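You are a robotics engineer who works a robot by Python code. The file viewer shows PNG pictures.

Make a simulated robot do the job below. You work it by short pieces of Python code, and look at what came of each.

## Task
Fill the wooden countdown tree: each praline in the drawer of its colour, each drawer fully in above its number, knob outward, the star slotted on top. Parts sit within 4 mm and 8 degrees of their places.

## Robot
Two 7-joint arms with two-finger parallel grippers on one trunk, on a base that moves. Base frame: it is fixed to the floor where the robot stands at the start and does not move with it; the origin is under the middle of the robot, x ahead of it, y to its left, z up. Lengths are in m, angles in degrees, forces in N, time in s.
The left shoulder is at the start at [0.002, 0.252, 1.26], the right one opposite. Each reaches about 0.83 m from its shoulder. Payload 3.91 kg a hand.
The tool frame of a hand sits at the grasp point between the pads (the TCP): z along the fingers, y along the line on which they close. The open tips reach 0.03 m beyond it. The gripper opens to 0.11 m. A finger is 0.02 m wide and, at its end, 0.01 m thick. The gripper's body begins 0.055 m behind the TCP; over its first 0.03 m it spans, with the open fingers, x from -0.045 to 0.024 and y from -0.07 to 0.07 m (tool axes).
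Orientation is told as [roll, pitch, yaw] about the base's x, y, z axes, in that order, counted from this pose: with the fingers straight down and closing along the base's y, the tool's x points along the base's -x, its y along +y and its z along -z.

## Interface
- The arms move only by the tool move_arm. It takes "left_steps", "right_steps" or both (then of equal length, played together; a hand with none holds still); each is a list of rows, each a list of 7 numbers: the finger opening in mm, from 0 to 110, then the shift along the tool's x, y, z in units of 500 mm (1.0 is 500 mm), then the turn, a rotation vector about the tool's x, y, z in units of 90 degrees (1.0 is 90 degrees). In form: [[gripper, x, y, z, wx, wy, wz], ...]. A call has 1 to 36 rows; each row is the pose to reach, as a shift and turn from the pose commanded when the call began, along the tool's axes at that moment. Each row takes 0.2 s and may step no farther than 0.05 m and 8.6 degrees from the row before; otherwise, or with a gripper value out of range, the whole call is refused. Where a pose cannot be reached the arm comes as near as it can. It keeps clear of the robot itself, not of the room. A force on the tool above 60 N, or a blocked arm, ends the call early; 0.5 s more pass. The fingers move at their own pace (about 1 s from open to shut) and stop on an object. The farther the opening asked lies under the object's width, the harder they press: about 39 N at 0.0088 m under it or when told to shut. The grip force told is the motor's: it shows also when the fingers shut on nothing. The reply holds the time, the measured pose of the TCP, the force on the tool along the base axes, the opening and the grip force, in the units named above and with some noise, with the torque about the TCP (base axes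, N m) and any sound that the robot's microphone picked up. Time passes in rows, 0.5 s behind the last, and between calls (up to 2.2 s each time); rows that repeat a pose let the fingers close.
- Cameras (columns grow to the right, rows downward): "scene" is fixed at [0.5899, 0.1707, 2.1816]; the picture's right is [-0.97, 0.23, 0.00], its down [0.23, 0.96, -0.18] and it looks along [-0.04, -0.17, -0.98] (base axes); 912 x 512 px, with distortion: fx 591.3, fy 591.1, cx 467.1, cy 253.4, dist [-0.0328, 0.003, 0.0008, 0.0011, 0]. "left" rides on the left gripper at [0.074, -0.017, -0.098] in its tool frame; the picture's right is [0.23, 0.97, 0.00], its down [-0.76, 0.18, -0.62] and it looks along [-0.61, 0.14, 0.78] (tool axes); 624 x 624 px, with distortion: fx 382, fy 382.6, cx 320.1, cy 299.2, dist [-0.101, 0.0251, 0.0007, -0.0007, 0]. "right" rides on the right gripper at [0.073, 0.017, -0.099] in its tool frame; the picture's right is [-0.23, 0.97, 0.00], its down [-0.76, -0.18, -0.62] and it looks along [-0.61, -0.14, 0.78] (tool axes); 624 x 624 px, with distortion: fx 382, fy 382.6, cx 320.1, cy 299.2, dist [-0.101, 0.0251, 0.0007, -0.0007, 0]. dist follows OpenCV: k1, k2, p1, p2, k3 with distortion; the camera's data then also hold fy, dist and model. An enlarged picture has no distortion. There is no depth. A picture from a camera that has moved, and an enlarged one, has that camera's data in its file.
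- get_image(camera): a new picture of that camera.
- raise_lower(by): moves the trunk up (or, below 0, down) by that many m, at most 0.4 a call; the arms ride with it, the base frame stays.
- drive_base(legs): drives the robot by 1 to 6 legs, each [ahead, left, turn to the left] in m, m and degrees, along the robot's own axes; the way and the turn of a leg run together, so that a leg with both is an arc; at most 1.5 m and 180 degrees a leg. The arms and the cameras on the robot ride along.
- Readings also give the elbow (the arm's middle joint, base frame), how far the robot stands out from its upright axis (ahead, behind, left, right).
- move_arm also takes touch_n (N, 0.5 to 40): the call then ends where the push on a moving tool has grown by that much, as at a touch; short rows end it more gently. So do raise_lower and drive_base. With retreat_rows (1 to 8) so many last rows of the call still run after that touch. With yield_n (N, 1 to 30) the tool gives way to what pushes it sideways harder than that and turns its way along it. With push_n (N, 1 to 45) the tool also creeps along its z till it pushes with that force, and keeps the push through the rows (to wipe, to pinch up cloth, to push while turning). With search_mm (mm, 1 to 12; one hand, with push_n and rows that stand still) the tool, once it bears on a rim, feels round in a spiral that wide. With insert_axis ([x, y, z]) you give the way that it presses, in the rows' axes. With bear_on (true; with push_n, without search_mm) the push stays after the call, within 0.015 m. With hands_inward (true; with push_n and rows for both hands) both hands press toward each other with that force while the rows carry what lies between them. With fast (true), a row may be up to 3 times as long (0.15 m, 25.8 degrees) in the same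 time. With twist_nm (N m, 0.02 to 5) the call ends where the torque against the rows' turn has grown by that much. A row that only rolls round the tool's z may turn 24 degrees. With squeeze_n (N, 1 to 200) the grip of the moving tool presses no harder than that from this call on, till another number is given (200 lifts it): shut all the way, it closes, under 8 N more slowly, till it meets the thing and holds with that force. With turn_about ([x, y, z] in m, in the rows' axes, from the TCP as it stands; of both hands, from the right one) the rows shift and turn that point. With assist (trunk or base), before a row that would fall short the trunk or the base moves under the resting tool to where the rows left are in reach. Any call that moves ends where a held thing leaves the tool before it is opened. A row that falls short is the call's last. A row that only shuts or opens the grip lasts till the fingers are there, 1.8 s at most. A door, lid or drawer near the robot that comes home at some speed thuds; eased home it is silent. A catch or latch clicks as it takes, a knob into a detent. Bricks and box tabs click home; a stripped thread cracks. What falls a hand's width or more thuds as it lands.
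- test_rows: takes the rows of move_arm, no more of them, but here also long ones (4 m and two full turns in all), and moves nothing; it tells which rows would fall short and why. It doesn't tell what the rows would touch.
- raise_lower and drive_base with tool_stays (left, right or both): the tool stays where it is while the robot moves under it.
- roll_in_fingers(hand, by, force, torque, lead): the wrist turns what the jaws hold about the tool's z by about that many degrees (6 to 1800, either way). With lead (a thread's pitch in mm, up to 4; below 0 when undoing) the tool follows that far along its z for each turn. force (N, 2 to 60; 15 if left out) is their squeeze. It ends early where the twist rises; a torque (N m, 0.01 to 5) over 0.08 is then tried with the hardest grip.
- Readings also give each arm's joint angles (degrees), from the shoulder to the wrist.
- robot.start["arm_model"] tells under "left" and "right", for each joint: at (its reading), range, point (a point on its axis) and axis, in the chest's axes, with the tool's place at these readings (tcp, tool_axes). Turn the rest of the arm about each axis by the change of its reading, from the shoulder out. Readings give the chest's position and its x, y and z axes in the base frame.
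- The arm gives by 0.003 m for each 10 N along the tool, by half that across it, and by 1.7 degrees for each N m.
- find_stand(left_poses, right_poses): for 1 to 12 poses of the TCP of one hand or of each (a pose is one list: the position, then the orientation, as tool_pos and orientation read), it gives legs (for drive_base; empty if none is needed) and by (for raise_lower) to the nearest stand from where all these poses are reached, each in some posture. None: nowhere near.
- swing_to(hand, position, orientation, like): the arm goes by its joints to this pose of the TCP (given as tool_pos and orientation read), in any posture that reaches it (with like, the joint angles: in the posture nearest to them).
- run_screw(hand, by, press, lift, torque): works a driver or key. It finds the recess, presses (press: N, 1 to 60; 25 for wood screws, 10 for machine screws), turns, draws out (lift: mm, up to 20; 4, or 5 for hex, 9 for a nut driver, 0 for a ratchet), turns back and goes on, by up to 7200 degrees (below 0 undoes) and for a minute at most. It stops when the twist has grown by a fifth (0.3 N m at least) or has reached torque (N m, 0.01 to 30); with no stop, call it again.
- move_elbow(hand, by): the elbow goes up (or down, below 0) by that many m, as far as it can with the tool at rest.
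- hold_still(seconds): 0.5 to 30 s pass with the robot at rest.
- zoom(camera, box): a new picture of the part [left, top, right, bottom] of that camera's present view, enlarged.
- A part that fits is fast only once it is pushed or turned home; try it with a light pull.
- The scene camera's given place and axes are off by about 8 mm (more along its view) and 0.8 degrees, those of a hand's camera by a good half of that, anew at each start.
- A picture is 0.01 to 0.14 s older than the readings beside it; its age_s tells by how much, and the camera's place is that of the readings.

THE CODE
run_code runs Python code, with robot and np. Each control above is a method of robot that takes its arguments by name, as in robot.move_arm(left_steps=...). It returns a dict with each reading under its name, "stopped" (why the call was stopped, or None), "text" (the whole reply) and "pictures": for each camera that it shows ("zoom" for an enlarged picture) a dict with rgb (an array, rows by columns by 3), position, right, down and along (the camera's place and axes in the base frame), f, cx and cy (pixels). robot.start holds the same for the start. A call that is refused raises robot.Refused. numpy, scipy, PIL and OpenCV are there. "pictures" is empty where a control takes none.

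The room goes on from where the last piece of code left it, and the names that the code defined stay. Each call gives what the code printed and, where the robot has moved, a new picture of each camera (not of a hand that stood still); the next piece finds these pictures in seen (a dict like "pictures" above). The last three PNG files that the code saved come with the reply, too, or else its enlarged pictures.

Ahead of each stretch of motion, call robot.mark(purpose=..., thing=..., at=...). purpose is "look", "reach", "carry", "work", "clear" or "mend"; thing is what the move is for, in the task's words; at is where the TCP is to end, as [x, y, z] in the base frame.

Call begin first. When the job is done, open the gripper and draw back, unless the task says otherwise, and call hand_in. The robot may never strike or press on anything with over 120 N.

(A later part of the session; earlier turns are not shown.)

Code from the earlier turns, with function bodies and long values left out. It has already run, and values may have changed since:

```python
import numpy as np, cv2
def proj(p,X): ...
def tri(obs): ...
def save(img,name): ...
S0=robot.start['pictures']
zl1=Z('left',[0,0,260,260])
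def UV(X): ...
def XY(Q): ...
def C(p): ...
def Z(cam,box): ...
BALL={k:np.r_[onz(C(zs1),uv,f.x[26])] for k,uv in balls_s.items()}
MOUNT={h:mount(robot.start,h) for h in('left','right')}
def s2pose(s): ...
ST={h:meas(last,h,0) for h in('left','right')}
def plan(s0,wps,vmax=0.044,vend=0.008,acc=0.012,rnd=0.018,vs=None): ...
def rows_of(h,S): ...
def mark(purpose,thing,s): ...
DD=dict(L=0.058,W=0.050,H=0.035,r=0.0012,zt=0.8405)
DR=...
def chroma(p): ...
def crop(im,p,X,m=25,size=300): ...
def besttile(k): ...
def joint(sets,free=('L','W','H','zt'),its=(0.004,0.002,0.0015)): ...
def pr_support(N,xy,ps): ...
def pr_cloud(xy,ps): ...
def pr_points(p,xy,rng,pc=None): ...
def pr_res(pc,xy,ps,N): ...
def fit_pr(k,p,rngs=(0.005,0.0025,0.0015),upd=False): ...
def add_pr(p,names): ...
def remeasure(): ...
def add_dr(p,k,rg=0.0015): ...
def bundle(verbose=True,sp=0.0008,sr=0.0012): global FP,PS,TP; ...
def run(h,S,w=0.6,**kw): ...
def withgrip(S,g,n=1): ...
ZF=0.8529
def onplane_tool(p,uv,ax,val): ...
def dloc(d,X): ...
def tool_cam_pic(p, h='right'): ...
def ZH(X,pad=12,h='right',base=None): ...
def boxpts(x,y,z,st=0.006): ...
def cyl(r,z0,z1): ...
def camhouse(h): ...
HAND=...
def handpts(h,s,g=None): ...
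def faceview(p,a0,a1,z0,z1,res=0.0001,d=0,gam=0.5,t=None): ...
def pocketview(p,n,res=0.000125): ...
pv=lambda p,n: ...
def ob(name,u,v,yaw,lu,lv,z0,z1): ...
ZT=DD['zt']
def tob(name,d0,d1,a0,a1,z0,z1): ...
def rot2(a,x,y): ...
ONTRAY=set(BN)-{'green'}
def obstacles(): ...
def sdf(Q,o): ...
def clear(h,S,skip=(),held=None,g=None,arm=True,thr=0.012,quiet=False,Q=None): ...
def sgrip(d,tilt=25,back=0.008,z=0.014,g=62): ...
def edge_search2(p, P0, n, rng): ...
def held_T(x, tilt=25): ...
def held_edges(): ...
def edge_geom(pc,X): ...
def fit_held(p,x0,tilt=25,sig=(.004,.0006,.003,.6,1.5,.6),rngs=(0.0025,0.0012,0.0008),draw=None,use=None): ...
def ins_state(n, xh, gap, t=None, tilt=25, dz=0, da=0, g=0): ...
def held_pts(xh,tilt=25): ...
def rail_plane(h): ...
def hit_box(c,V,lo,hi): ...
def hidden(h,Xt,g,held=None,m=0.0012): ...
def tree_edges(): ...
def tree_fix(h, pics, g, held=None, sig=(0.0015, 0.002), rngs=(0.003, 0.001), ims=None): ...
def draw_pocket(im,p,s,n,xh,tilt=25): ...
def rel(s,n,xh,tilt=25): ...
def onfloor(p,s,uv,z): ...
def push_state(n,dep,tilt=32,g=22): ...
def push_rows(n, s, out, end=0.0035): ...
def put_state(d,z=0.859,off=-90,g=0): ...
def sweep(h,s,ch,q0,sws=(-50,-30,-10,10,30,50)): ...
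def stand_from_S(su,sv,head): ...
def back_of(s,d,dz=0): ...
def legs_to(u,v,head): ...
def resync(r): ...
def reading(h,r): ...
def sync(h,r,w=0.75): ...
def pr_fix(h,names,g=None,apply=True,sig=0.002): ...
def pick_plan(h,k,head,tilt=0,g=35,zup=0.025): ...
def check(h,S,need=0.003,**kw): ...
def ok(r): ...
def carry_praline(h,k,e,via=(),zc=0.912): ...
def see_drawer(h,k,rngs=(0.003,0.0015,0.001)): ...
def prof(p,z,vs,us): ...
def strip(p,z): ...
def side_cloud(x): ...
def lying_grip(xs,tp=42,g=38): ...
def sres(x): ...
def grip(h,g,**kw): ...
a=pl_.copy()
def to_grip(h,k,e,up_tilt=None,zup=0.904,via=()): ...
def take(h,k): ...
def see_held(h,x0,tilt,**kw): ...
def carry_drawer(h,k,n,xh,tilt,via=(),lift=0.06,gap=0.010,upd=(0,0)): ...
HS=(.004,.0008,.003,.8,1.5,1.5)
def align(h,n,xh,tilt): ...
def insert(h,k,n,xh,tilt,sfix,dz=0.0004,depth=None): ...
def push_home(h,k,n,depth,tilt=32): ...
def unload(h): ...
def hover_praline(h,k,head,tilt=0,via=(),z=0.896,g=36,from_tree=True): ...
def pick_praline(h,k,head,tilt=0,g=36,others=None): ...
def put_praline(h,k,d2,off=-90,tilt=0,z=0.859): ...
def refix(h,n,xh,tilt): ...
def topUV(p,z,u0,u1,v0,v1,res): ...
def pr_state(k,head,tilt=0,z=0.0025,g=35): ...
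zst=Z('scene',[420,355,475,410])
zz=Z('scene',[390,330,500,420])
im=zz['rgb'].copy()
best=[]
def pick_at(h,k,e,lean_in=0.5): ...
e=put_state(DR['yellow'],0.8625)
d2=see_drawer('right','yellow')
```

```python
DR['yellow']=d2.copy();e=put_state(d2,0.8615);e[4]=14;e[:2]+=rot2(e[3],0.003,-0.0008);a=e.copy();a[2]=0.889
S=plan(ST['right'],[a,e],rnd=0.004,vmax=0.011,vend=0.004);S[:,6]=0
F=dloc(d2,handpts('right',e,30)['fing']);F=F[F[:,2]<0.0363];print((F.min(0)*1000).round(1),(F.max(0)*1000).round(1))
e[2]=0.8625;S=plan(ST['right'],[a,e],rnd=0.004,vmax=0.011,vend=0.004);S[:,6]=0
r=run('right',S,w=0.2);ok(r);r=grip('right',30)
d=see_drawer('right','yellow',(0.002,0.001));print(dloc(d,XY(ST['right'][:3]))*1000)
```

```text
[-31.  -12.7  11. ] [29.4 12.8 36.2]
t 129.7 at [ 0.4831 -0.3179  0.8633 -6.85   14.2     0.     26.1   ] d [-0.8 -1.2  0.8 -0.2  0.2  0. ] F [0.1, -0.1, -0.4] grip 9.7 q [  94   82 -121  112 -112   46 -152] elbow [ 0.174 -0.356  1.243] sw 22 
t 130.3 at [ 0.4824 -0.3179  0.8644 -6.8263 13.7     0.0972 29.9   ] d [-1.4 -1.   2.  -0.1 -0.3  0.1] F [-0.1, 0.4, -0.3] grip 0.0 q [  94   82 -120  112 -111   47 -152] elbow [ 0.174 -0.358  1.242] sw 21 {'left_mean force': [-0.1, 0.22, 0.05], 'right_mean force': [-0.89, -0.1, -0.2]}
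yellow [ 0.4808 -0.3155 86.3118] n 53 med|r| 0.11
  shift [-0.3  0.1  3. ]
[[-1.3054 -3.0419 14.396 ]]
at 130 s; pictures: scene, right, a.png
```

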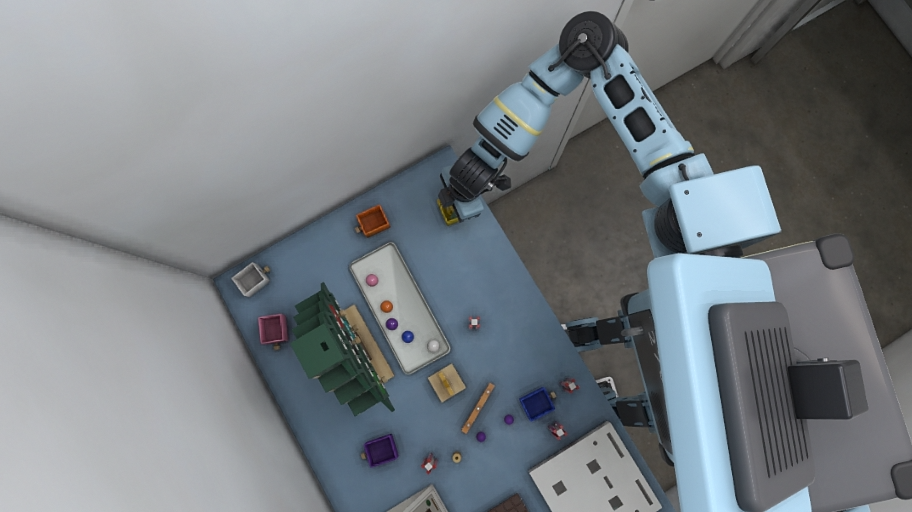

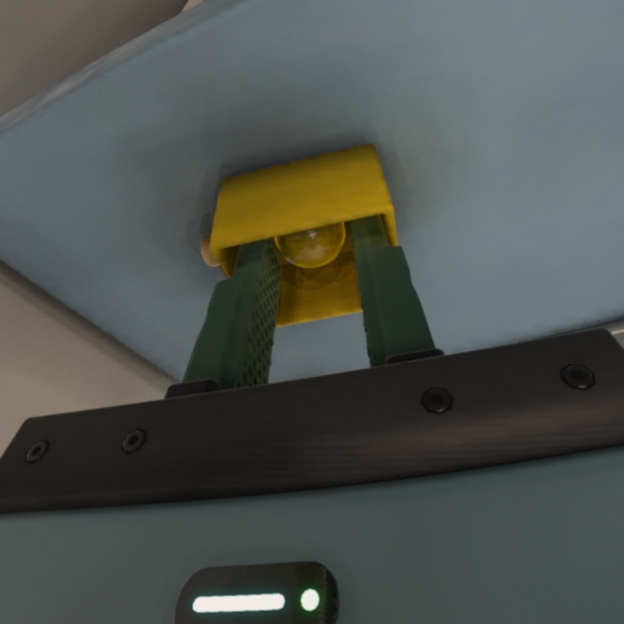

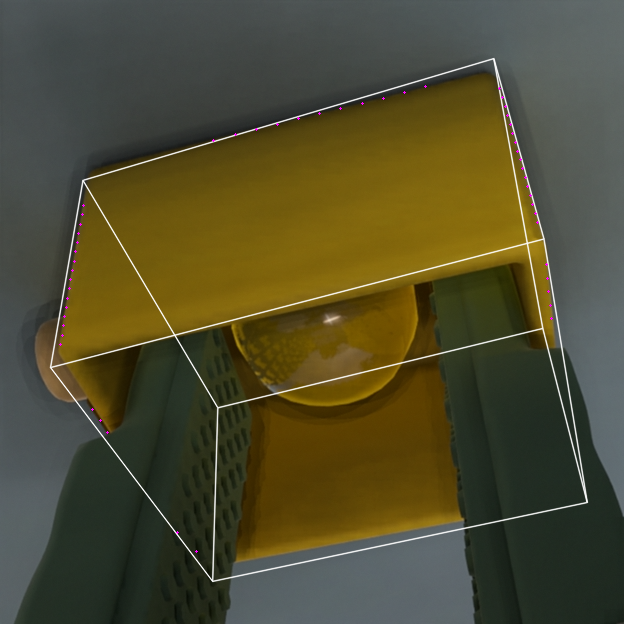

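```python
s=ST['right'].copy();c=DR['yellow'][:2]
a=np.array([c[0]+0.001,c[1],0.8655,-14,10,0,30]);b=np.array([c[0]+0.008,c[1]+0.02,0.864,-103,0,0,30]);e=b.copy();e[3]=-97.5
S=np.vstack([plan(s,[a,b],rnd=0.008,vend=0.012),e]);S[:,6]=30
check('right',S,0.01,skip=('Dyellow','Kyellow'));mark('work','yellow drawer',e);r=run('right',S,w=0.5);ok(r)
DR['yellow']=np.array([e[0],e[1],-7.]);d=see_drawer('right','yellow',(0.006,0.003,0.0015,0.001))
```

```text
rows 16 pred q [  91.   73. -115.  107. -101.   61.  -63.] elbow [ 0.227 -0.358  1.236] min v,z -0.359 1.235 err 0.0
clear: []
t 133.9 at [  0.4887  -0.2974   0.8652 -97.6503   0.1     -0.2     29.9   ] d [-0.3 -1.8  1.2 -0.2  0.1 -0.2] F [-0.1, 0.3, 0.1] grip 0.1 q [  93   73 -117  106 -101   62  -63] elbow [ 0.231 -0.359  1.237] sw 20 
yellow [ 0.4891 -0.2968 -6.7457] n 71 med|r| 0.14
  shift [ 0.  -1.2  0.3]
at 134 s; pictures: scene, right, a.png
```

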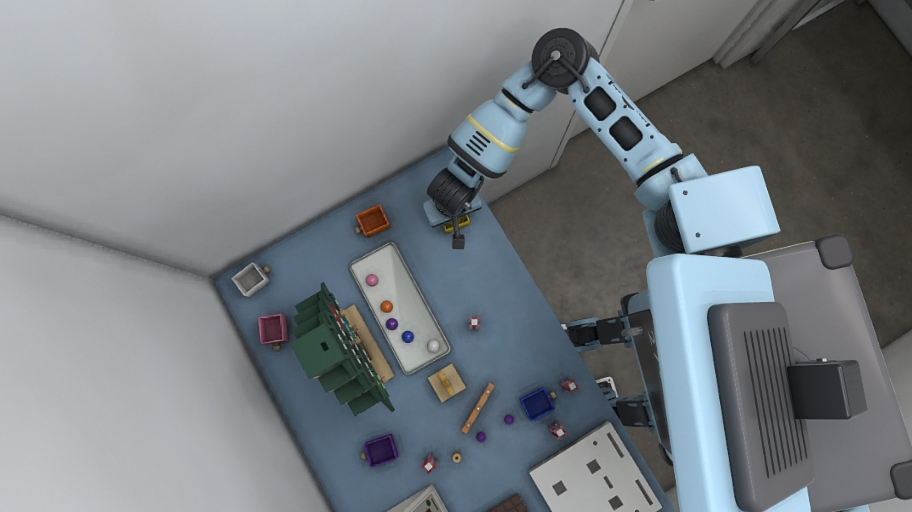

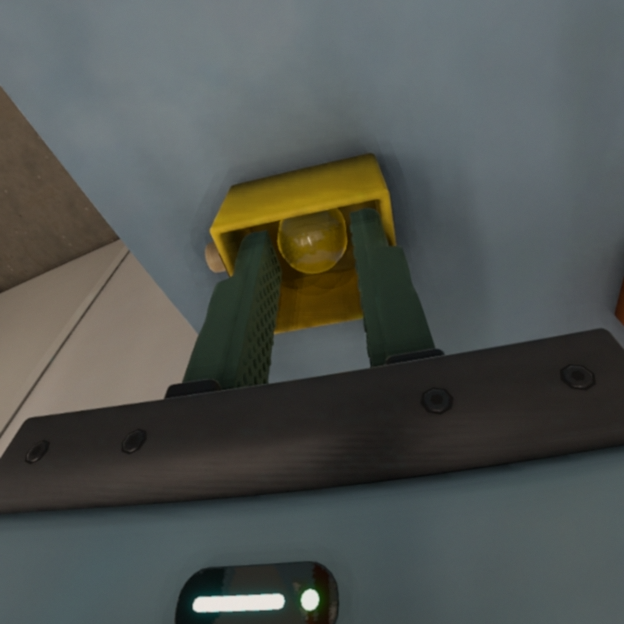

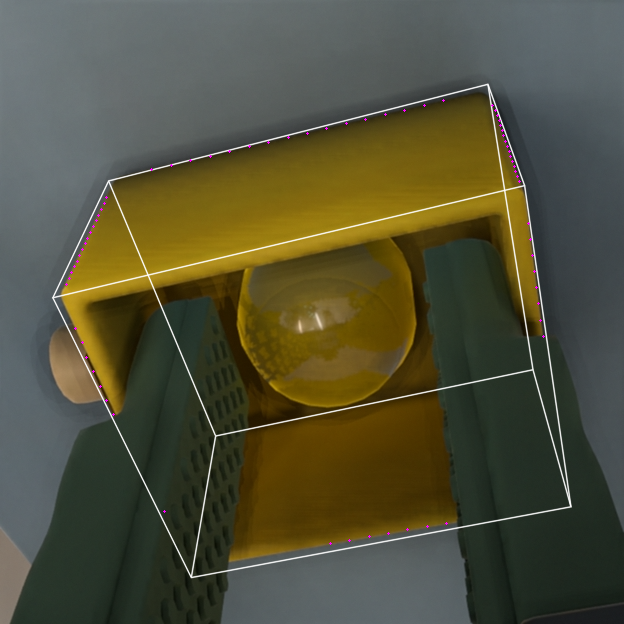

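```python
DR['yellow']=d.copy()
for tl in(25,28):
    for n in(5,2):clear('right',ins_state(n,np.array([0.008,0,0.014,0,0,0]),-0.037,tilt=tl),g=56,arm=False,thr=0.008)
TILT=28;e=sgrip(d,TILT,back=0.009,z=0.013);to_grip('right','yellow',e);take('right','yellow')
xh0,im=see_held('right',[0.008,0,0.013,0,0,0],TILT,sig=HS);save(im[::-1,::-1],'a.png')
```

```text
clear: [('fing-wing02', 3.2, 0), ('fing-row0', 3.2, 0), ('fing-TKred', 3.5, 0), ('fing-wing03', 6.3, 0), ('body-wing20', 6.4, 0), ('body-row1', 6.4, 0), ('body-row2', 6.4, 0), ('body-wing21', 6.5, 0), ('fing-wing01', 7.4, 0)]
clear: [('fing-row0', 3.2, 0), ('fing-wing02', 3.2, 0), ('fing-TKblack', 3.5, 0), ('fing-wing03', 6.3, 0), ('body-wing20', 6.4, 0), ('body-row1', 6.4, 0), ('body-row2', 6.4, 0), ('body-wing21', 6.5, 0), ('fing-wing01', 7.4, 0)]
clear: [('fing-wing02', 3.4, 0), ('fing-row0', 3.4, 0), ('fing-TKred', 5.9, 0), ('fing-wing03', 6.6, 0), ('fing-wing01', 7.9, 0)]
clear: [('fing-row0', 3.4, 0), ('fing-wing02', 3.4, 0), ('fing-TKblack', 5.9, 0), ('fing-wing03', 6.6, 0), ('fing-wing01', 7.9, 0)]
rows 17 pred q [  93.   90. -127.  121. -139.   33. -133.] elbow [ 0.128 -0.351  1.239] min v,z -0.359 1.239 err 0.0
clear: [('fing-Dyellow', 6.0, 16), ('fing-table', 8.3, 16)]
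19 5 every row is in reach
t 138.0 at [ 0.4671 -0.2949  0.8631 -6.65   27.9     0.     62.1   ] d [-2.1 -0.4  2.   0.1 -0.1  0. ] F [-0.5, 0.0, -0.1] grip 0.0 q [  88   90 -122  122 -139   33 -134] elbow [ 0.123 -0.35   1.239] sw 25 
t 139.0 at [ 0.4671 -0.295   0.8631 -6.65   27.9     0.     49.5   ] d [-1.2 -0.2  1.8  0.1 -0.1 -0. ] F [1.3, 0.1, -0.6] grip 19.6 q [  88   90 -122  122 -139   33 -134] elbow [ 0.123 -0.35   1.239] sw 25 {'left_mean force': [0.04, 0.16, -0.09], 'right_mean force': [0.23, 0.02, -0.08]}
held [ 7.63  0.04 14.3  -0.03  0.28 -0.85] edges [(22, -0.03, 0.04), (14, 0.02, 0.04), (14, 0.03, 0.03), (14, 0.0, 0.01), (8, -0.04, 0.03), (8, -0.02, 0.09)]
at 139 s; pictures: scene, right, a.png
```

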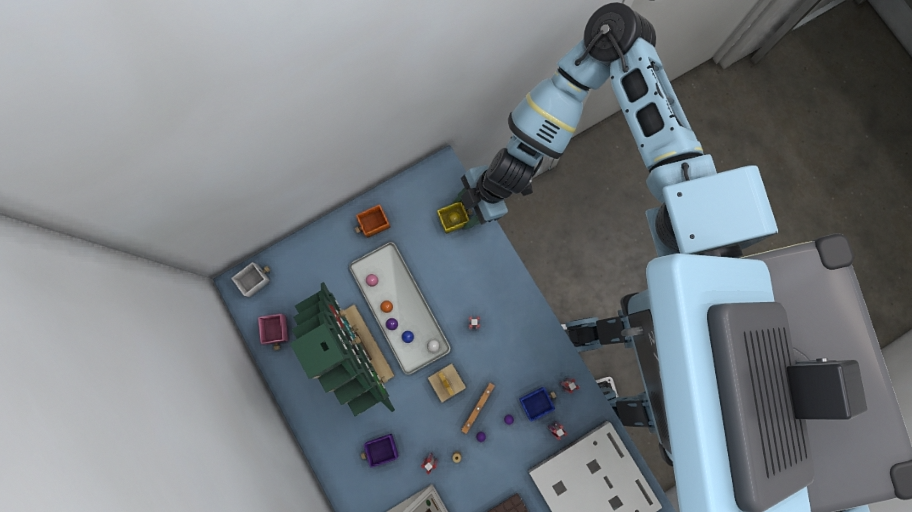

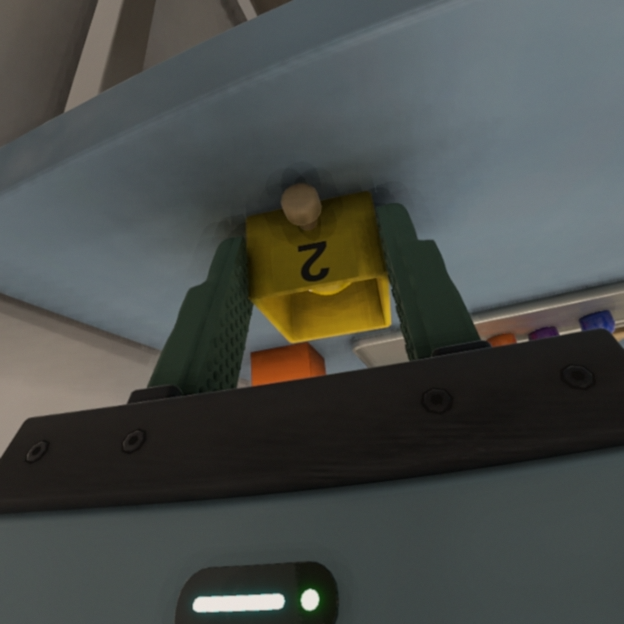

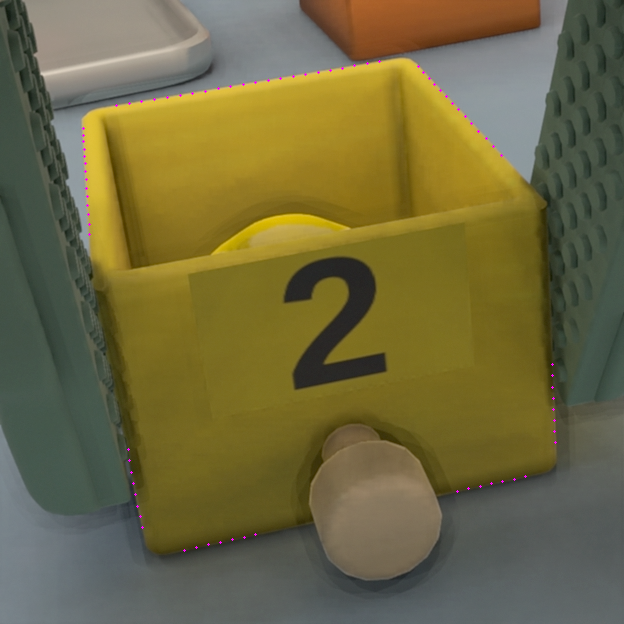

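```python
clear('right',push_state(2,0.002),arm=False,skip=('row','wing'))
carry_drawer('right','yellow',2,xh0,TILT,lift=0.055,upd=(0.012,0.005))
xh,sfix=align('right',2,xh0,TILT)
```

```text
clear: [('fing-TKblack', 5.3, 0)]
rows 12 pred q [  97.   43. -108.  103. -117.   53. -128.] elbow [ 0.394 -0.3    1.251] min v,z -0.359 1.242 err 0.0
clear: [('held-wing03', 9.3, 11), ('held-row0', 9.3, 11), ('held-wing01', 9.3, 11), ('held-wing02', 9.3, 11), ('held-row1', 9.3, 11), ('held-wing00', 9.7, 11), ('held-wing10', 10.0, 11)]
t 141.9 at [ 0.7318 -0.1176  0.9666  1.75   28.4     0.     48.8   ] d [-0.2  0.9  3.6 -0.   0.1 -0. ] F [-0.2, 0.7, 0.1] grip 23.2 q [  97   44 -107  103 -117   54 -128] elbow [ 0.392 -0.3    1.25 ] sw 11 
held [ 8.62  0.3  13.56 -0.1   0.42 -0.99] edges [(22, -0.02, 0.02), (14, 0.15, 0.09), (14, 0.09, 0.07), (14, -0.0, 0.06), (8, -0.13, 0.11), (8, -0.42, 0.06)]
tree fix mm [-0.54 -0.38  0.92] deg [-0.03 -0.12  0.08] sd [0.1  0.07 0.13] labels [4, 5, 7, 9] n 122 med|r| 0.034 worst edge 0.09
rear end rel. pocket (depth,left,up; roll,pitch,yaw) [-11.61   0.23   2.61  -0.1   -0.05  -0.08] vs reading [-0.4 -0.7 -1.3]
at 142 s; pictures: scene, right, a.png
```

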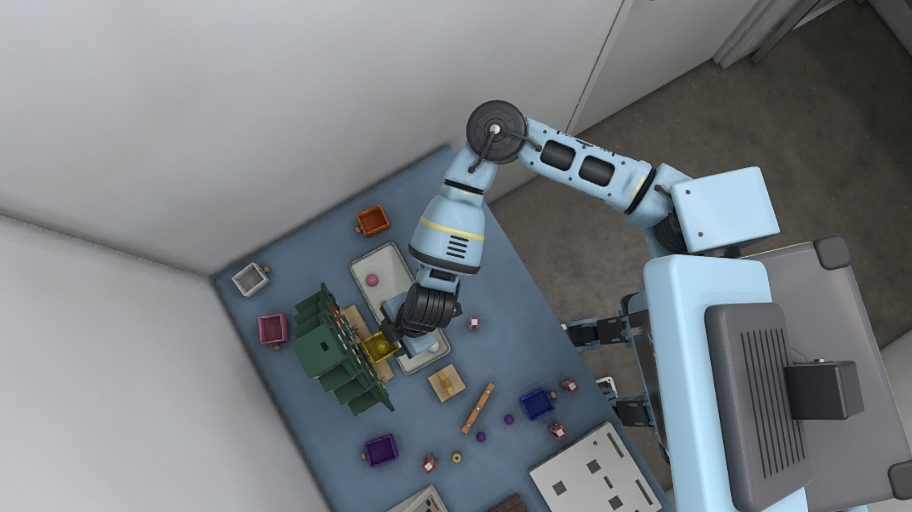

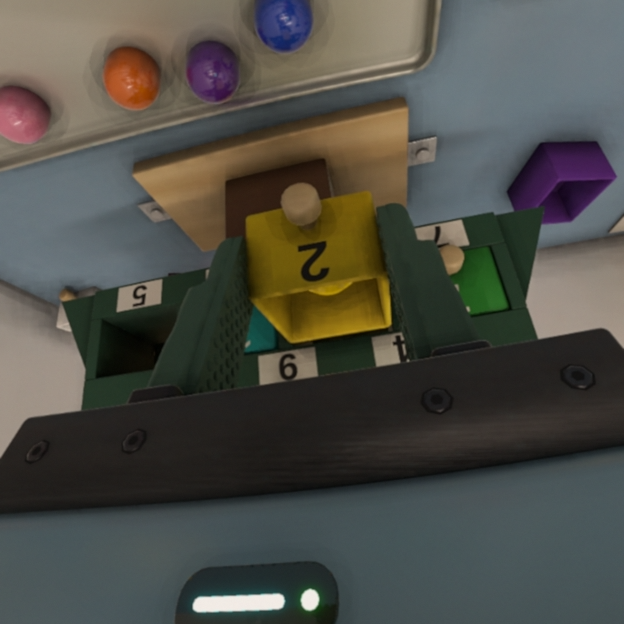

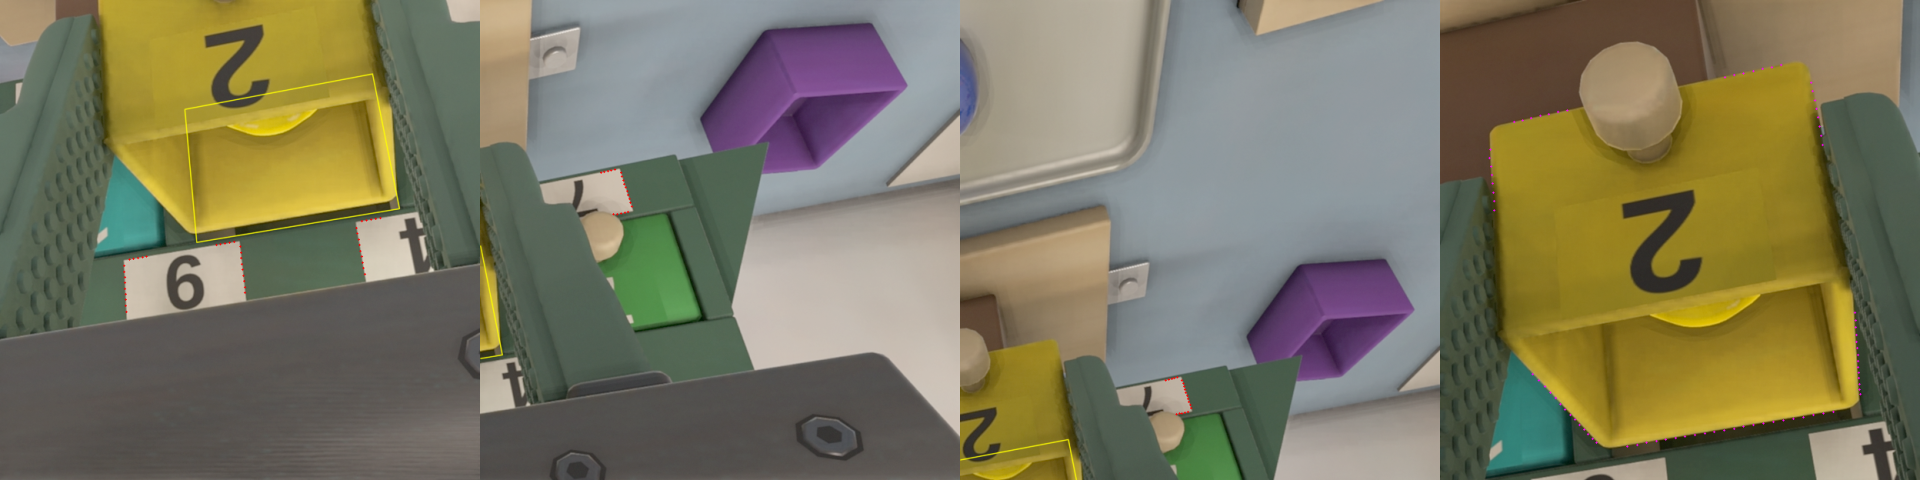

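```python
def insert(h,k,n,xh,tilt,sfix,dz=0.0002,depth=None):
    ST[h]=sfix.copy();depth=depth or min(0.038,DD['L']-xh[0]-0.0089-0.0042)
    S=plan(ST[h],[ins_state(n,xh,0.004,tilt=tilt,dz=dz),ins_state(n,xh,-depth,tilt=tilt,dz=dz-0.0003)],rnd=0.002,vmax=0.005,vend=0.004);S[:,6]=0
    m=clear(h,S[-1:],g=56,arm=False,thr=0.007);assert m>0.0015;t=robot.test_rows(**{h+'_steps':rows_of(h,S)})['text'];assert 'every row' in t,t
    r=run(h,S,w=0,touch_n=7);dep=refix(h,n,xh,tilt);assert dep>0.032;return dep
dep=insert('right','yellow',2,xh,TILT,sfix);push_home('right','yellow',2,dep,tilt=33)
```

```text
clear: [('fing-wing02', 2.9, 0), ('fing-row0', 2.9, 0), ('fing-TKblack', 6.1, 0), ('fing-wing03', 6.6, 0)]
STOPPED [ 0.7435 -0.1174  0.9611  1.7405 28.3196  0.0085  0.    ] time_s: 143.3
left_tool_pos: [0.6784, 0.5821, 1.2828]
left_orientation: [0.0, 0.0, 0.0]
left_ft_force: [0.9, 0.0, 0.0]
left_ft_torque: [0.01, -0.03, 0.0]
left_grip_width: 0.1101
left_grasp_force: 0.1
left_joint angles: [120.3, 43.9, -87.8, 81.7, -75.6, 110.0, -139.2]
left_elbow: [0.4426, 0.7467, 1.3598]
right_tool_pos: [0.7327, 0.0984, 0.9888]
right_orientation: [0.0, -28.3, 18.6]
right_ft_force: [0.1, -1.2, -0.5]
right_ft_torque: [-0.05, 0.04, 0.01]
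right_grip_width: 0.0488
right_grasp_force: 22.7
right_joint angles: [96.6, 41.9, -106.4, 100.3, -116.3, 53.3, -129.2]
right_elbow: [0.4689, -0.167, 1.2466]
right joints allow a turn about the tool's z of: [350.0, -60.0]
trunk travel left (down, up): [-0.512, 0.002]
robot x, y, heading: [0.1973, 0.2837, 0.1]
stands out: [0.565, 0.28, 0.53, 0.527]
chest position: [0.1826, 0.2868, 1.261]
chest axes: [[0.9917, -0.0009, -0.1289], [0.0009, 1.0, 0.0001], [0.1289, -0.0002, 0.9917]]
stopped in row 4 (right hand): the force on the tool changed by as much as was asked; the commanded pose now lies on the row's line, as far along as the tool got
tree fix mm [-0.91 -0.04  0.94] deg [-0.05 -0.1   0.03] sd [0.1  0.06 0.11] labels [4, 5, 7, 9, 10] n 152 med|r| 0.031 worst edge 0.11
rel [-0.38  1.06 -0.18 -0.13  0.01 -0.15]
Traceback (most recent call last):
  File "code87", line 7, in <module>
    dep=insert('right','yellow',2,xh,TILT,sfix);push_home('right','yellow',2,dep,tilt=33)
  File "code87", line 6, in insert
    r=run(h,S,w=0,touch_n=7);dep=refix(h,n,xh,tilt);assert dep>0.032;return dep
                                                           ^^^^^^^^^
AssertionError
at 143 s; pictures: scene, right, 382_zoom.png, 383_zoom.png, 384_zoom.png
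```

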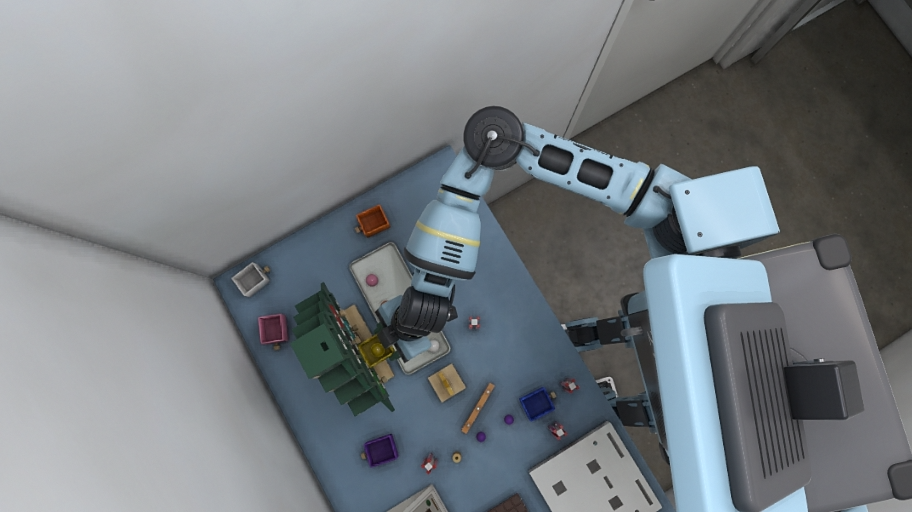

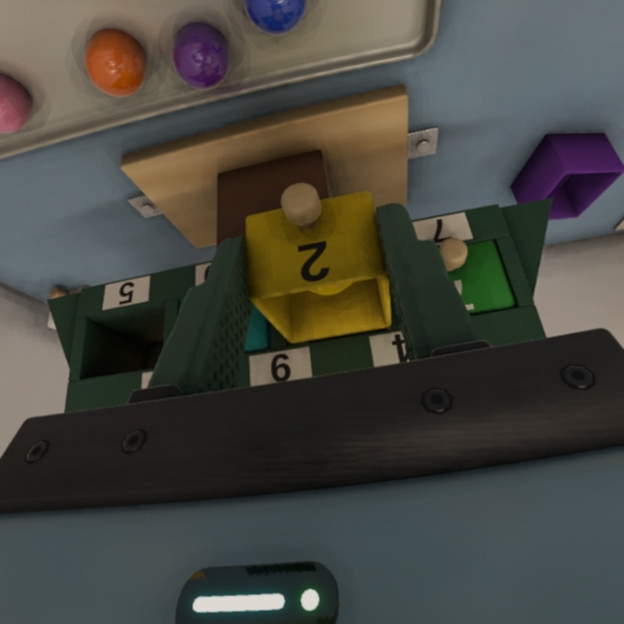

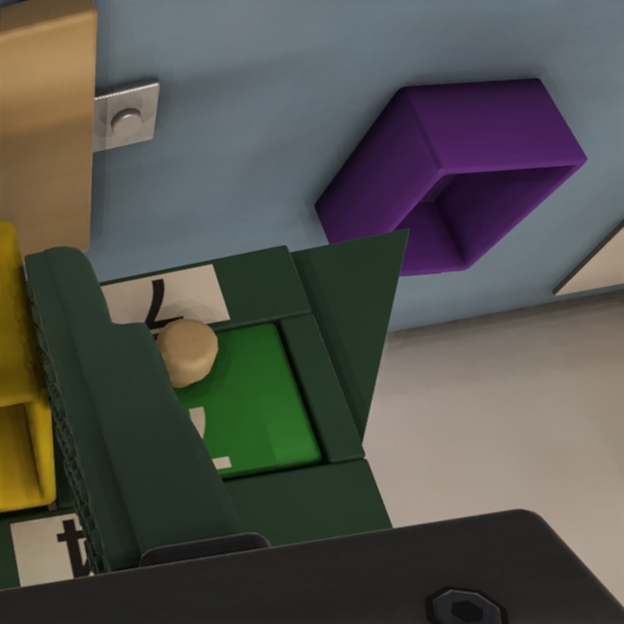

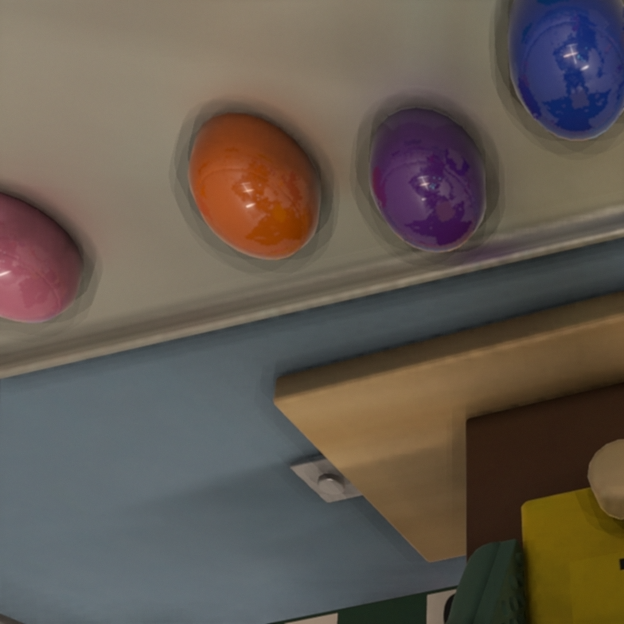

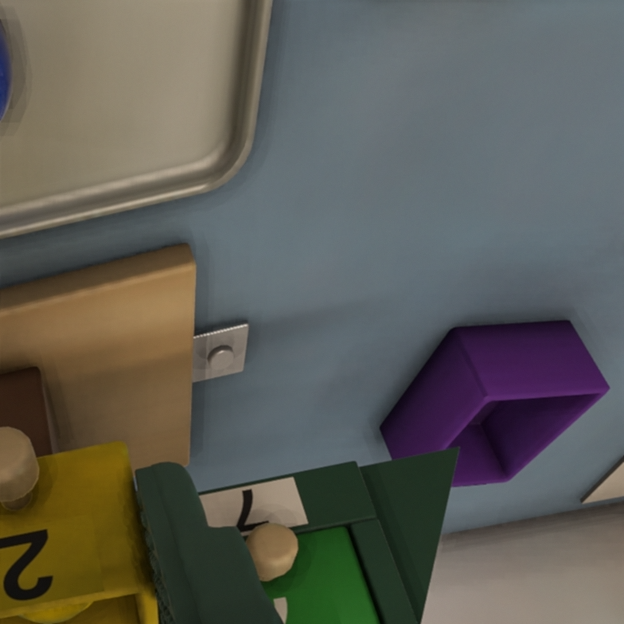

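```python
def retry(h,n,xh,tilt,dz=0.0003,da=0):
    depth=min(0.038,DD['L']-xh[0]-0.0089-0.0042)
    a=ins_state(n,xh,0.002,tilt=tilt,dz=dz,da=da);S=np.vstack([a,plan(a,[ins_state(n,xh,-depth,tilt=tilt,dz=dz-0.0003,da=da)],vmax=0.005,vend=0.004)]);S[:,6]=0
    r=run(h,S,w=0,touch_n=7);return refix(h,n,xh,tilt)
mark('mend','yellow drawer',ins_state(2,xh,-0.036,tilt=TILT))
dep=retry('right',2,xh,TILT);assert dep>0.032
push_home('right','yellow',2,dep,tilt=33)
```

```text
t 145.5 at [ 0.7809 -0.118   0.964   2.3415 28.6006  0.3512 48.8   ] d [1.7 0.  1.7 0.4 0.2 0.3] F [0.4, -0.6, 0.0] grip 23.1 q [  96   37 -105   91 -112   52 -135] elbow [ 0.422 -0.278  1.243] sw 11 
tree fix mm [ 0.68 -0.37  0.37] deg [ 0.27 -0.08  0.41] sd [0.05 0.03 0.03] labels [1, 4, 5, 7, 9, 10] n 312 med|r| 0.039 worst edge 0.13
rel [36.9   0.18  0.47  0.27 -0.08  0.41]
t 147.0 at [ 0.7577 -0.1179  0.9616  0.7964 32.4    -0.0844 56.3   ] d [-0.6  0.1  0.5 -0.1 -0.6 -0.1] F [-0.2, 0.3, 0.2] grip 0.1 q [  95   42 -106  100 -122   51 -126] elbow [ 0.402 -0.293  1.238] sw 11 
tree fix mm [-0.66  0.2   0.33] deg [-0.16  0.19  0.04] sd [0.04 0.03 0.04] labels [1, 2, 4, 5, 7, 10] n 376 med|r| 0.039 worst edge 0.14
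t 150.5 None F [-5.1, -1.3, -0.1] corner depth -0.1
at 151 s; pictures: scene, right, a.png
```

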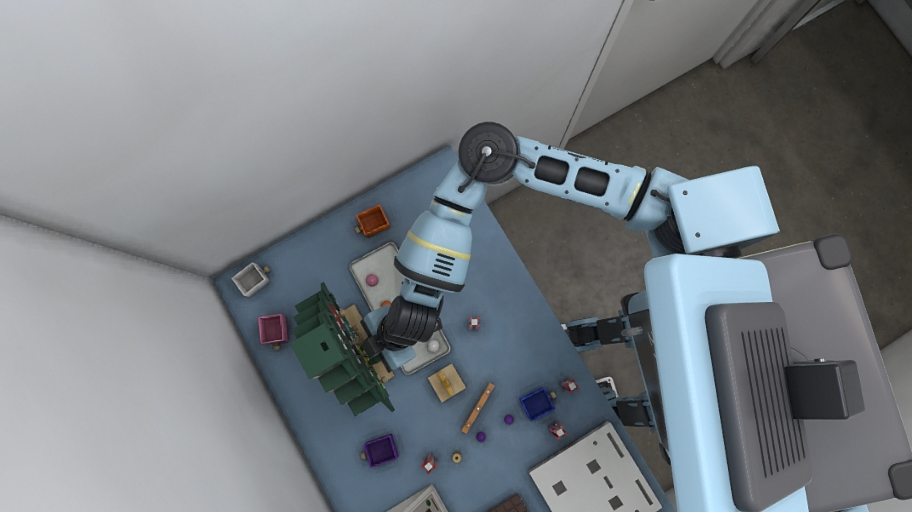

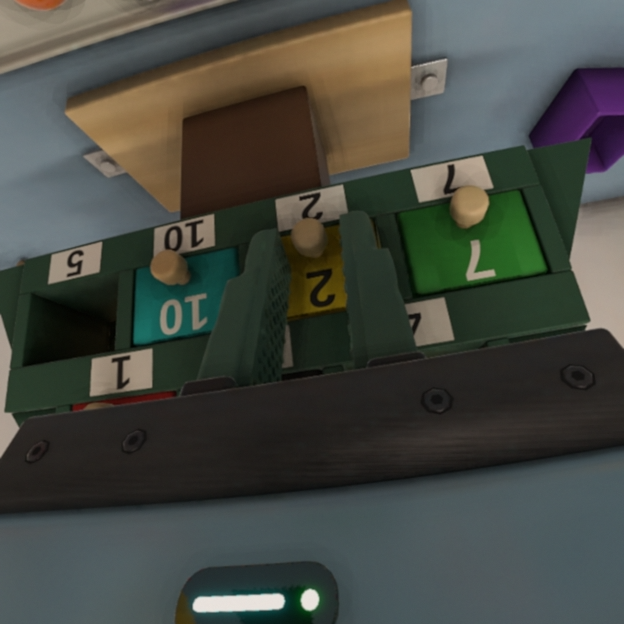

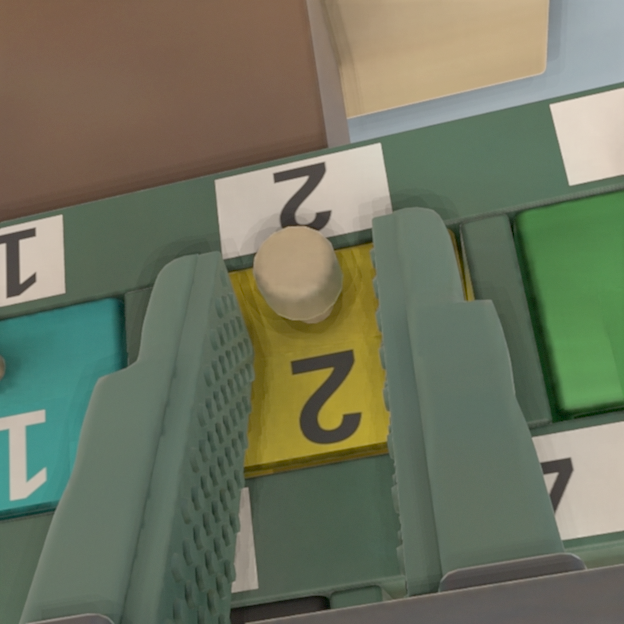

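```python
print('rail',(onplane_tool(S0['right'],[(25,418),(607,328)],2,-0.055)*1000).round(1),(onplane_tool(S0['right'],[(25,418),(607,328)],0,0.02)*1000).round(1))
zz=Z('scene',[330,270,480,400]);im=zz['rgb'].copy();P,R=s2pose(ST['right'])
for y in(-0.055,0.055,0.07,-0.07):
    q=proj(C(zz),P+np.array([[-.02,y,-.055],[-.02,y,-.1],[.024,y,-.1],[.024,y,-.055]])@R.T);cv2.polylines(im,[q.astype(np.int32)],True,(255,255,0) if abs(y)<.06 else (255,0,0),1)
save(im,'a.png')
def search(k,heads,tilts,g=34,top=8):
    best=[]
    for hd in heads:
        for tl in tilts:
            e=pr_state(k,hd,tl,g=g);e[:2]-=rot2(hd,0.003*min(1,abs(tl)/20)*np.sign(tl),0)
            best.append((round(float(clear('right',e,arm=False,quiet=True,skip=('P'+k,'table')))*1000,1),hd,tl))
    print(k,sorted(best)[::-1][:top]);return best
b=search('orange',range(-130,1,10),(-10,0,10,20));b=search('blue',range(-100,11,10),(0,10))
```

```text
rail [[ 22.8 -55.1 -55. ]
 [ 22.4  55.4 -55. ]] [[ 20.  -59.4 -52.6]
 [ 20.   57.1 -53. ]]
orange [(2.7, -90, -10), (2.0, -60, 20), (1.7, -100, -10), (1.1, -110, 0), (0.3, -50, 10), (0.2, -10, 20), (0.2, -10, 10), (0.2, -10, 0)]
blue [(13.2, -40, 10), (12.6, -50, 10), (12.6, -50, 0), (11.9, -30, 10), (11.3, -60, 10), (10.9, -40, 0), (8.7, -30, 0), (7.7, -20, 0)]
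at 151 s; pictures: a.png
```

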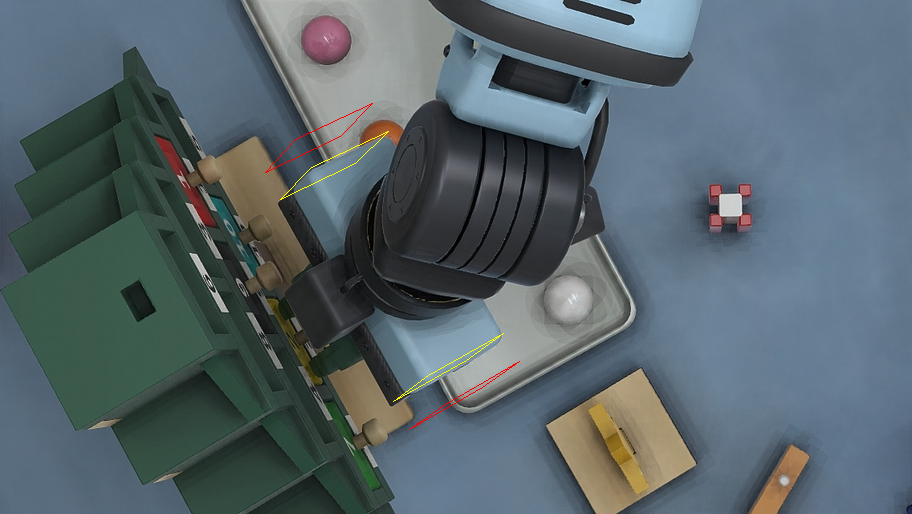

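```python
for h in HAND:HAND[h]['body']=np.vstack([boxpts((-.024,.025),(-.057,.057),(-.105,-.055)),boxpts((-.046,0),(-.026,.026),(-.125,-.055))])
b=search('orange',range(-110,-44,5),(0,10,15,20,25),top=14)
for hd,tl in((-70,20),(-65,15)):
    e=pr_state('orange',hd,tl,g=34);e[:2]-=rot2(hd,0.003*min(1,abs(tl)/20),0);clear('right',e,arm=False)
```

```text
orange [(4.2, -70, 25), (3.8, -75, 25), (3.7, -65, 20), (3.5, -80, 25), (3.4, -70, 20), (3.3, -75, 20), (3.1, -85, 25), (3.0, -80, 20), (3.0, -85, 20), (2.7, -60, 15), (2.7, -85, 15), (2.5, -65, 15), (2.5, -70, 15), (2.5, -75, 15)]
clear: [('fing-rimB', 3.4, 0), ('fing-Porange', 3.8, 0), ('fing-Ppurple', 5.8, 0), ('fing-table', 7.2, 0), ('body-TKteal', 8.3, 0)]
clear: [('fing-rimB', 2.5, 0), ('fing-Porange', 3.8, 0), ('fing-Ppurple', 5.3, 0), ('fing-table', 7.2, 0), ('body-TKteal', 7.5, 0)]
at 151 s; pictures: none, as the robot has not moved
```

```python
def pr_state(k,head,tilt=0,z=0.0025,g=35):
    b=UV(BALL[k]);sh=rot2(head,0.001*min(1,abs(tilt)/20)*np.sign(tilt),0);return np.array([b[0]+sh[0],b[1]+sh[1],ZF+z+0.0097*abs(np.sin(np.radians(tilt))),head,tilt,0,g])
def hover_praline(h,k,head,tilt=0,via=(),z=0.894,g=36,from_tree=True,back=0.045):
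    e=pr_state(k,head,tilt,0.0025,g);a=e.copy();a[2]=z;a[:2]+=rot2(head,-(z-e[2])*np.tan(np.radians(tilt))*0.5,0);s=ST[h].copy()
    S=plan(s,([back_of(s,back,0.002)] if from_tree else [])+[*via,a],rnd=0.02,vend=0.008);S[:,6]=g
    check(h,S,0.003);mark('reach',k+' praline',e);r=run(h,S);ok(r);return e
unload('right');e=hover_praline('right','orange',-70,20,g=34,via=[[0.70,-0.17,0.925,-40,26,0,34]])
pr_fix('right',['orange','purple','blue','pink'])
pick_at('right','orange',e)
e=put_state(DR['orange'],0.863,off=-270);e[4]=17
carry_praline('right','orange',e,zc=0.91)
d2=see_drawer('right','orange')
```

```text
rows 13 pred q [  86.   34. -100.   84. -118.   79.  -71.] elbow [ 0.429 -0.263  1.195] min v,z -0.3 1.195 err 0.0
clear: [('fing-TKyellow', 9.4, 0)]
t 153.6 at [  0.712   -0.1908   0.8964 -70.2145  19.8004   0.3764  34.2   ] d [-0.4  1.3  2.4 -0.2 -0.2  0.4] F [0.2, 0.2, 0.2] grip 0.1 q [  86   34  -99   84 -118   79  -70] elbow [ 0.428 -0.263  1.197] sw 6 
praline fix [-0.4  0.3  0.9] ['orange', 'purple'] vs reading [-0.4 -0.4 -0.7]
rows 4 pred q [  82.   33. -100.   79. -120.   75.  -71.] elbow [ 0.431 -0.257  1.176] min v,z -0.263 1.176 err 0.0
clear: [('fing-rimB', 3.4, 3), ('fing-Porange', 3.8, 2), ('fing-Ppurple', 5.8, 3), ('fing-table', 7.2, 3), ('body-TKteal', 8.1, 2)]
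t 154.7 at [  0.7136  -0.1977   0.8579 -70.2484  19.8003   0.2823  34.2   ] d [-1.   0.5 -0.8 -0.2 -0.2  0.3] F [0.3, -0.1, 0.3] grip 0.0 q [  82   33 -100   79 -120   75  -71] elbow [ 0.432 -0.256  1.176] sw 7 
t 155.6 at [  0.7142  -0.1989   0.8588 -70.0842  20.      -0.094   25.9   ] d [-0.4 -0.8  0.7 -0.   0.  -0.2] F [-0.2, -0.2, 0.0] grip 10.1 q [  82   32 -100   79 -120   75  -71] elbow [ 0.429 -0.256  1.177] sw 7 {'left_mean force': [-0.1, -0.02, 0.08], 'right_mean force': [0.07, -0.39, 0.63]}
rows 9 pred q [  84.   49.  -96.   71. -110.   76.  -75.] elbow [ 0.36  -0.316  1.201] min v,z -0.317 1.183 err 0.0
clear: [('held-Dorange', 3.0, 8), ('fing-Dorange', 6.8, 8), ('body-TKteal', 7.5, 0), ('held-Ppurple', 9.5, 0), ('fing-Ppurple', 11.0, 0)]
t 157.9 at [  0.6475  -0.3795   0.8957 -94.3206  17.1      0.0956  25.9   ] d [-0.9 -0.2  1.7  0.2  0.1  0.1] F [-0.6, 0.7, 0.3] grip 10.4 q [  85   49  -97   71 -110   76  -75] elbow [ 0.359 -0.311  1.202] sw 9 
orange [  0.6484  -0.3784 175.81  ] n 82 med|r| 0.13
  shift [-0.   0.9  0.3]
at 158 s; pictures: scene, right, a.png
```

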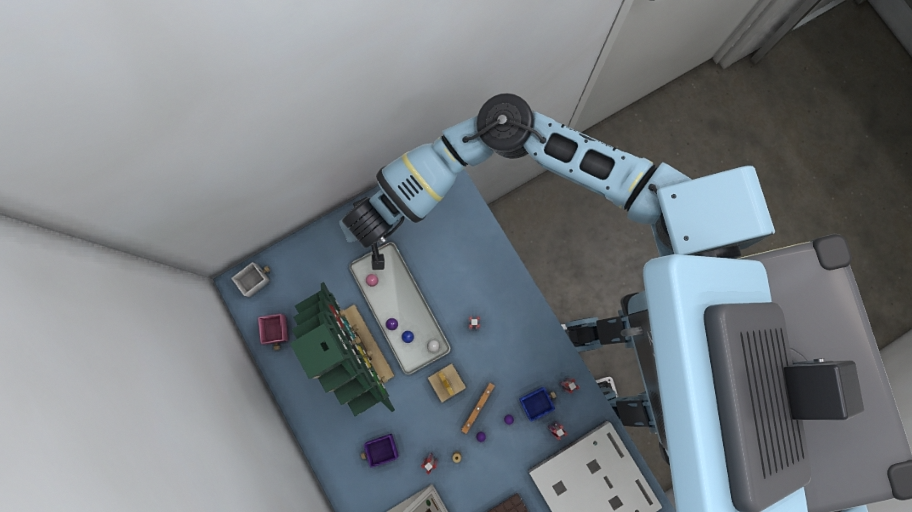

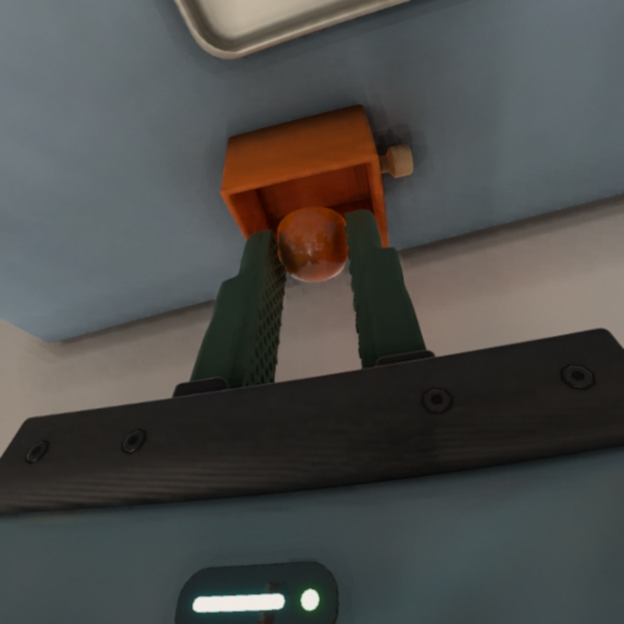

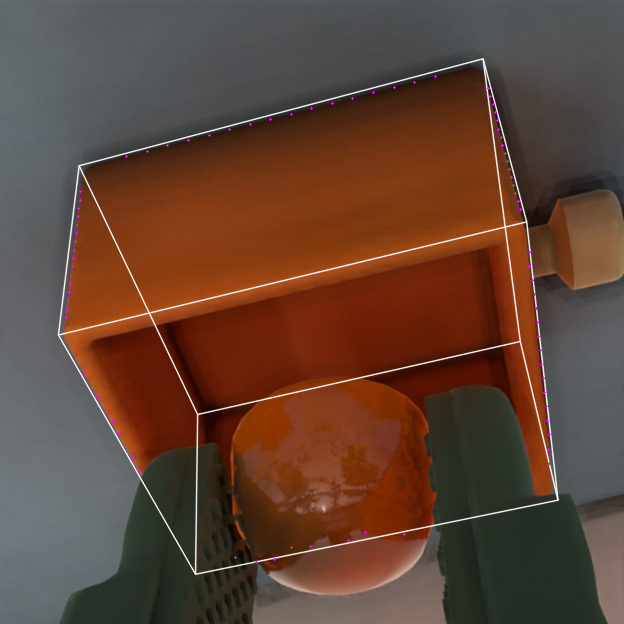

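```python
def put_tilted(h,k,d2,off,tilt):
    DR[k]=d2.copy();e=put_state(d2,0.8843-0.0255*np.cos(np.radians(tilt))+0.0097*abs(np.sin(np.radians(tilt)))+0.0006,off);e[4]=tilt;e[:2]+=rot2(e[3],0.003*tilt/15,0);a=e.copy();a[2]=0.889
    S=plan(ST[h],[a,e],rnd=0.004,vmax=0.011,vend=0.004);S[:,6]=0;t=robot.test_rows(**{h+'_steps':rows_of(h,S)})['text'];assert 'every row' in t,t
    r=run(h,S,w=0.2);ok(r);r=grip(h,30);ok(r)
put_tilted('right','orange',d2,-270,17)
s=ST['right'].copy();c=DR['orange'][:2]
a=s.copy();a[2]+=0.002;a[3]+=8;a[4]=15;b=np.array([c[0],c[1]-0.001,0.8655,-20,6,0,30]);e=b.copy();e[3]=-25.5
S=np.vstack([plan(s,[a,b],rnd=0.008,vend=0.012),e]);S[:,6]=30
check('right',S,0.01,skip=('Dorange','Korange'));mark('work','orange drawer',e);r=run('right',S,w=0.5);ok(r)
DR['orange']=np.array([e[0],e[1],-116.]);d=see_drawer('right','orange',(0.006,0.003,0.0015,0.001))
```

```text
t 159.1 at [  0.6477  -0.3847   0.8637 -94.4206  17.1      0.0956  25.9   ] d [-0.5 -2.8  0.4 -0.2  0.1  0.1] F [-0.4, 0.5, -0.6] grip 10.2 q [  82   47  -97   67 -110   72  -76] elbow [ 0.366 -0.31   1.187] sw 11 
t 159.7 at [  0.6494  -0.3826   0.8645 -94.3206  17.1      0.0956  30.1   ] d [ 1.3 -0.4  1.3 -0.1  0.1  0.1] F [0.7, -0.1, 0.2] grip 0.0 q [  82   47  -97   67 -111   72  -75] elbow [ 0.367 -0.308  1.187] sw 11 {'left_mean force': [0.05, 0.0, -0.14], 'right_mean force': [-0.17, 0.15, -0.16]}
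rows 13 pred q [  81.   52.  -95.   64.  -94.   64. -157.] elbow [ 0.343 -0.321  1.193] min v,z -0.324 1.189 err 0.0
clear: []
t 162.8 at [  0.6497  -0.38     0.8672 -25.6291   6.       0.1989  30.1   ] d [ 1.3 -0.6  1.7 -0.1  0.   0.2] F [0.1, -1.2, -0.8] grip 0.1 q [  82   52  -96   64  -93   64 -157] elbow [ 0.343 -0.322  1.196] sw 11 
orange [   0.6468   -0.3779 -114.6079] n 78 med|r| 0.12
  shift [-1.5  1.5  1.4]
at 163 s; pictures: scene, right, a.png
```

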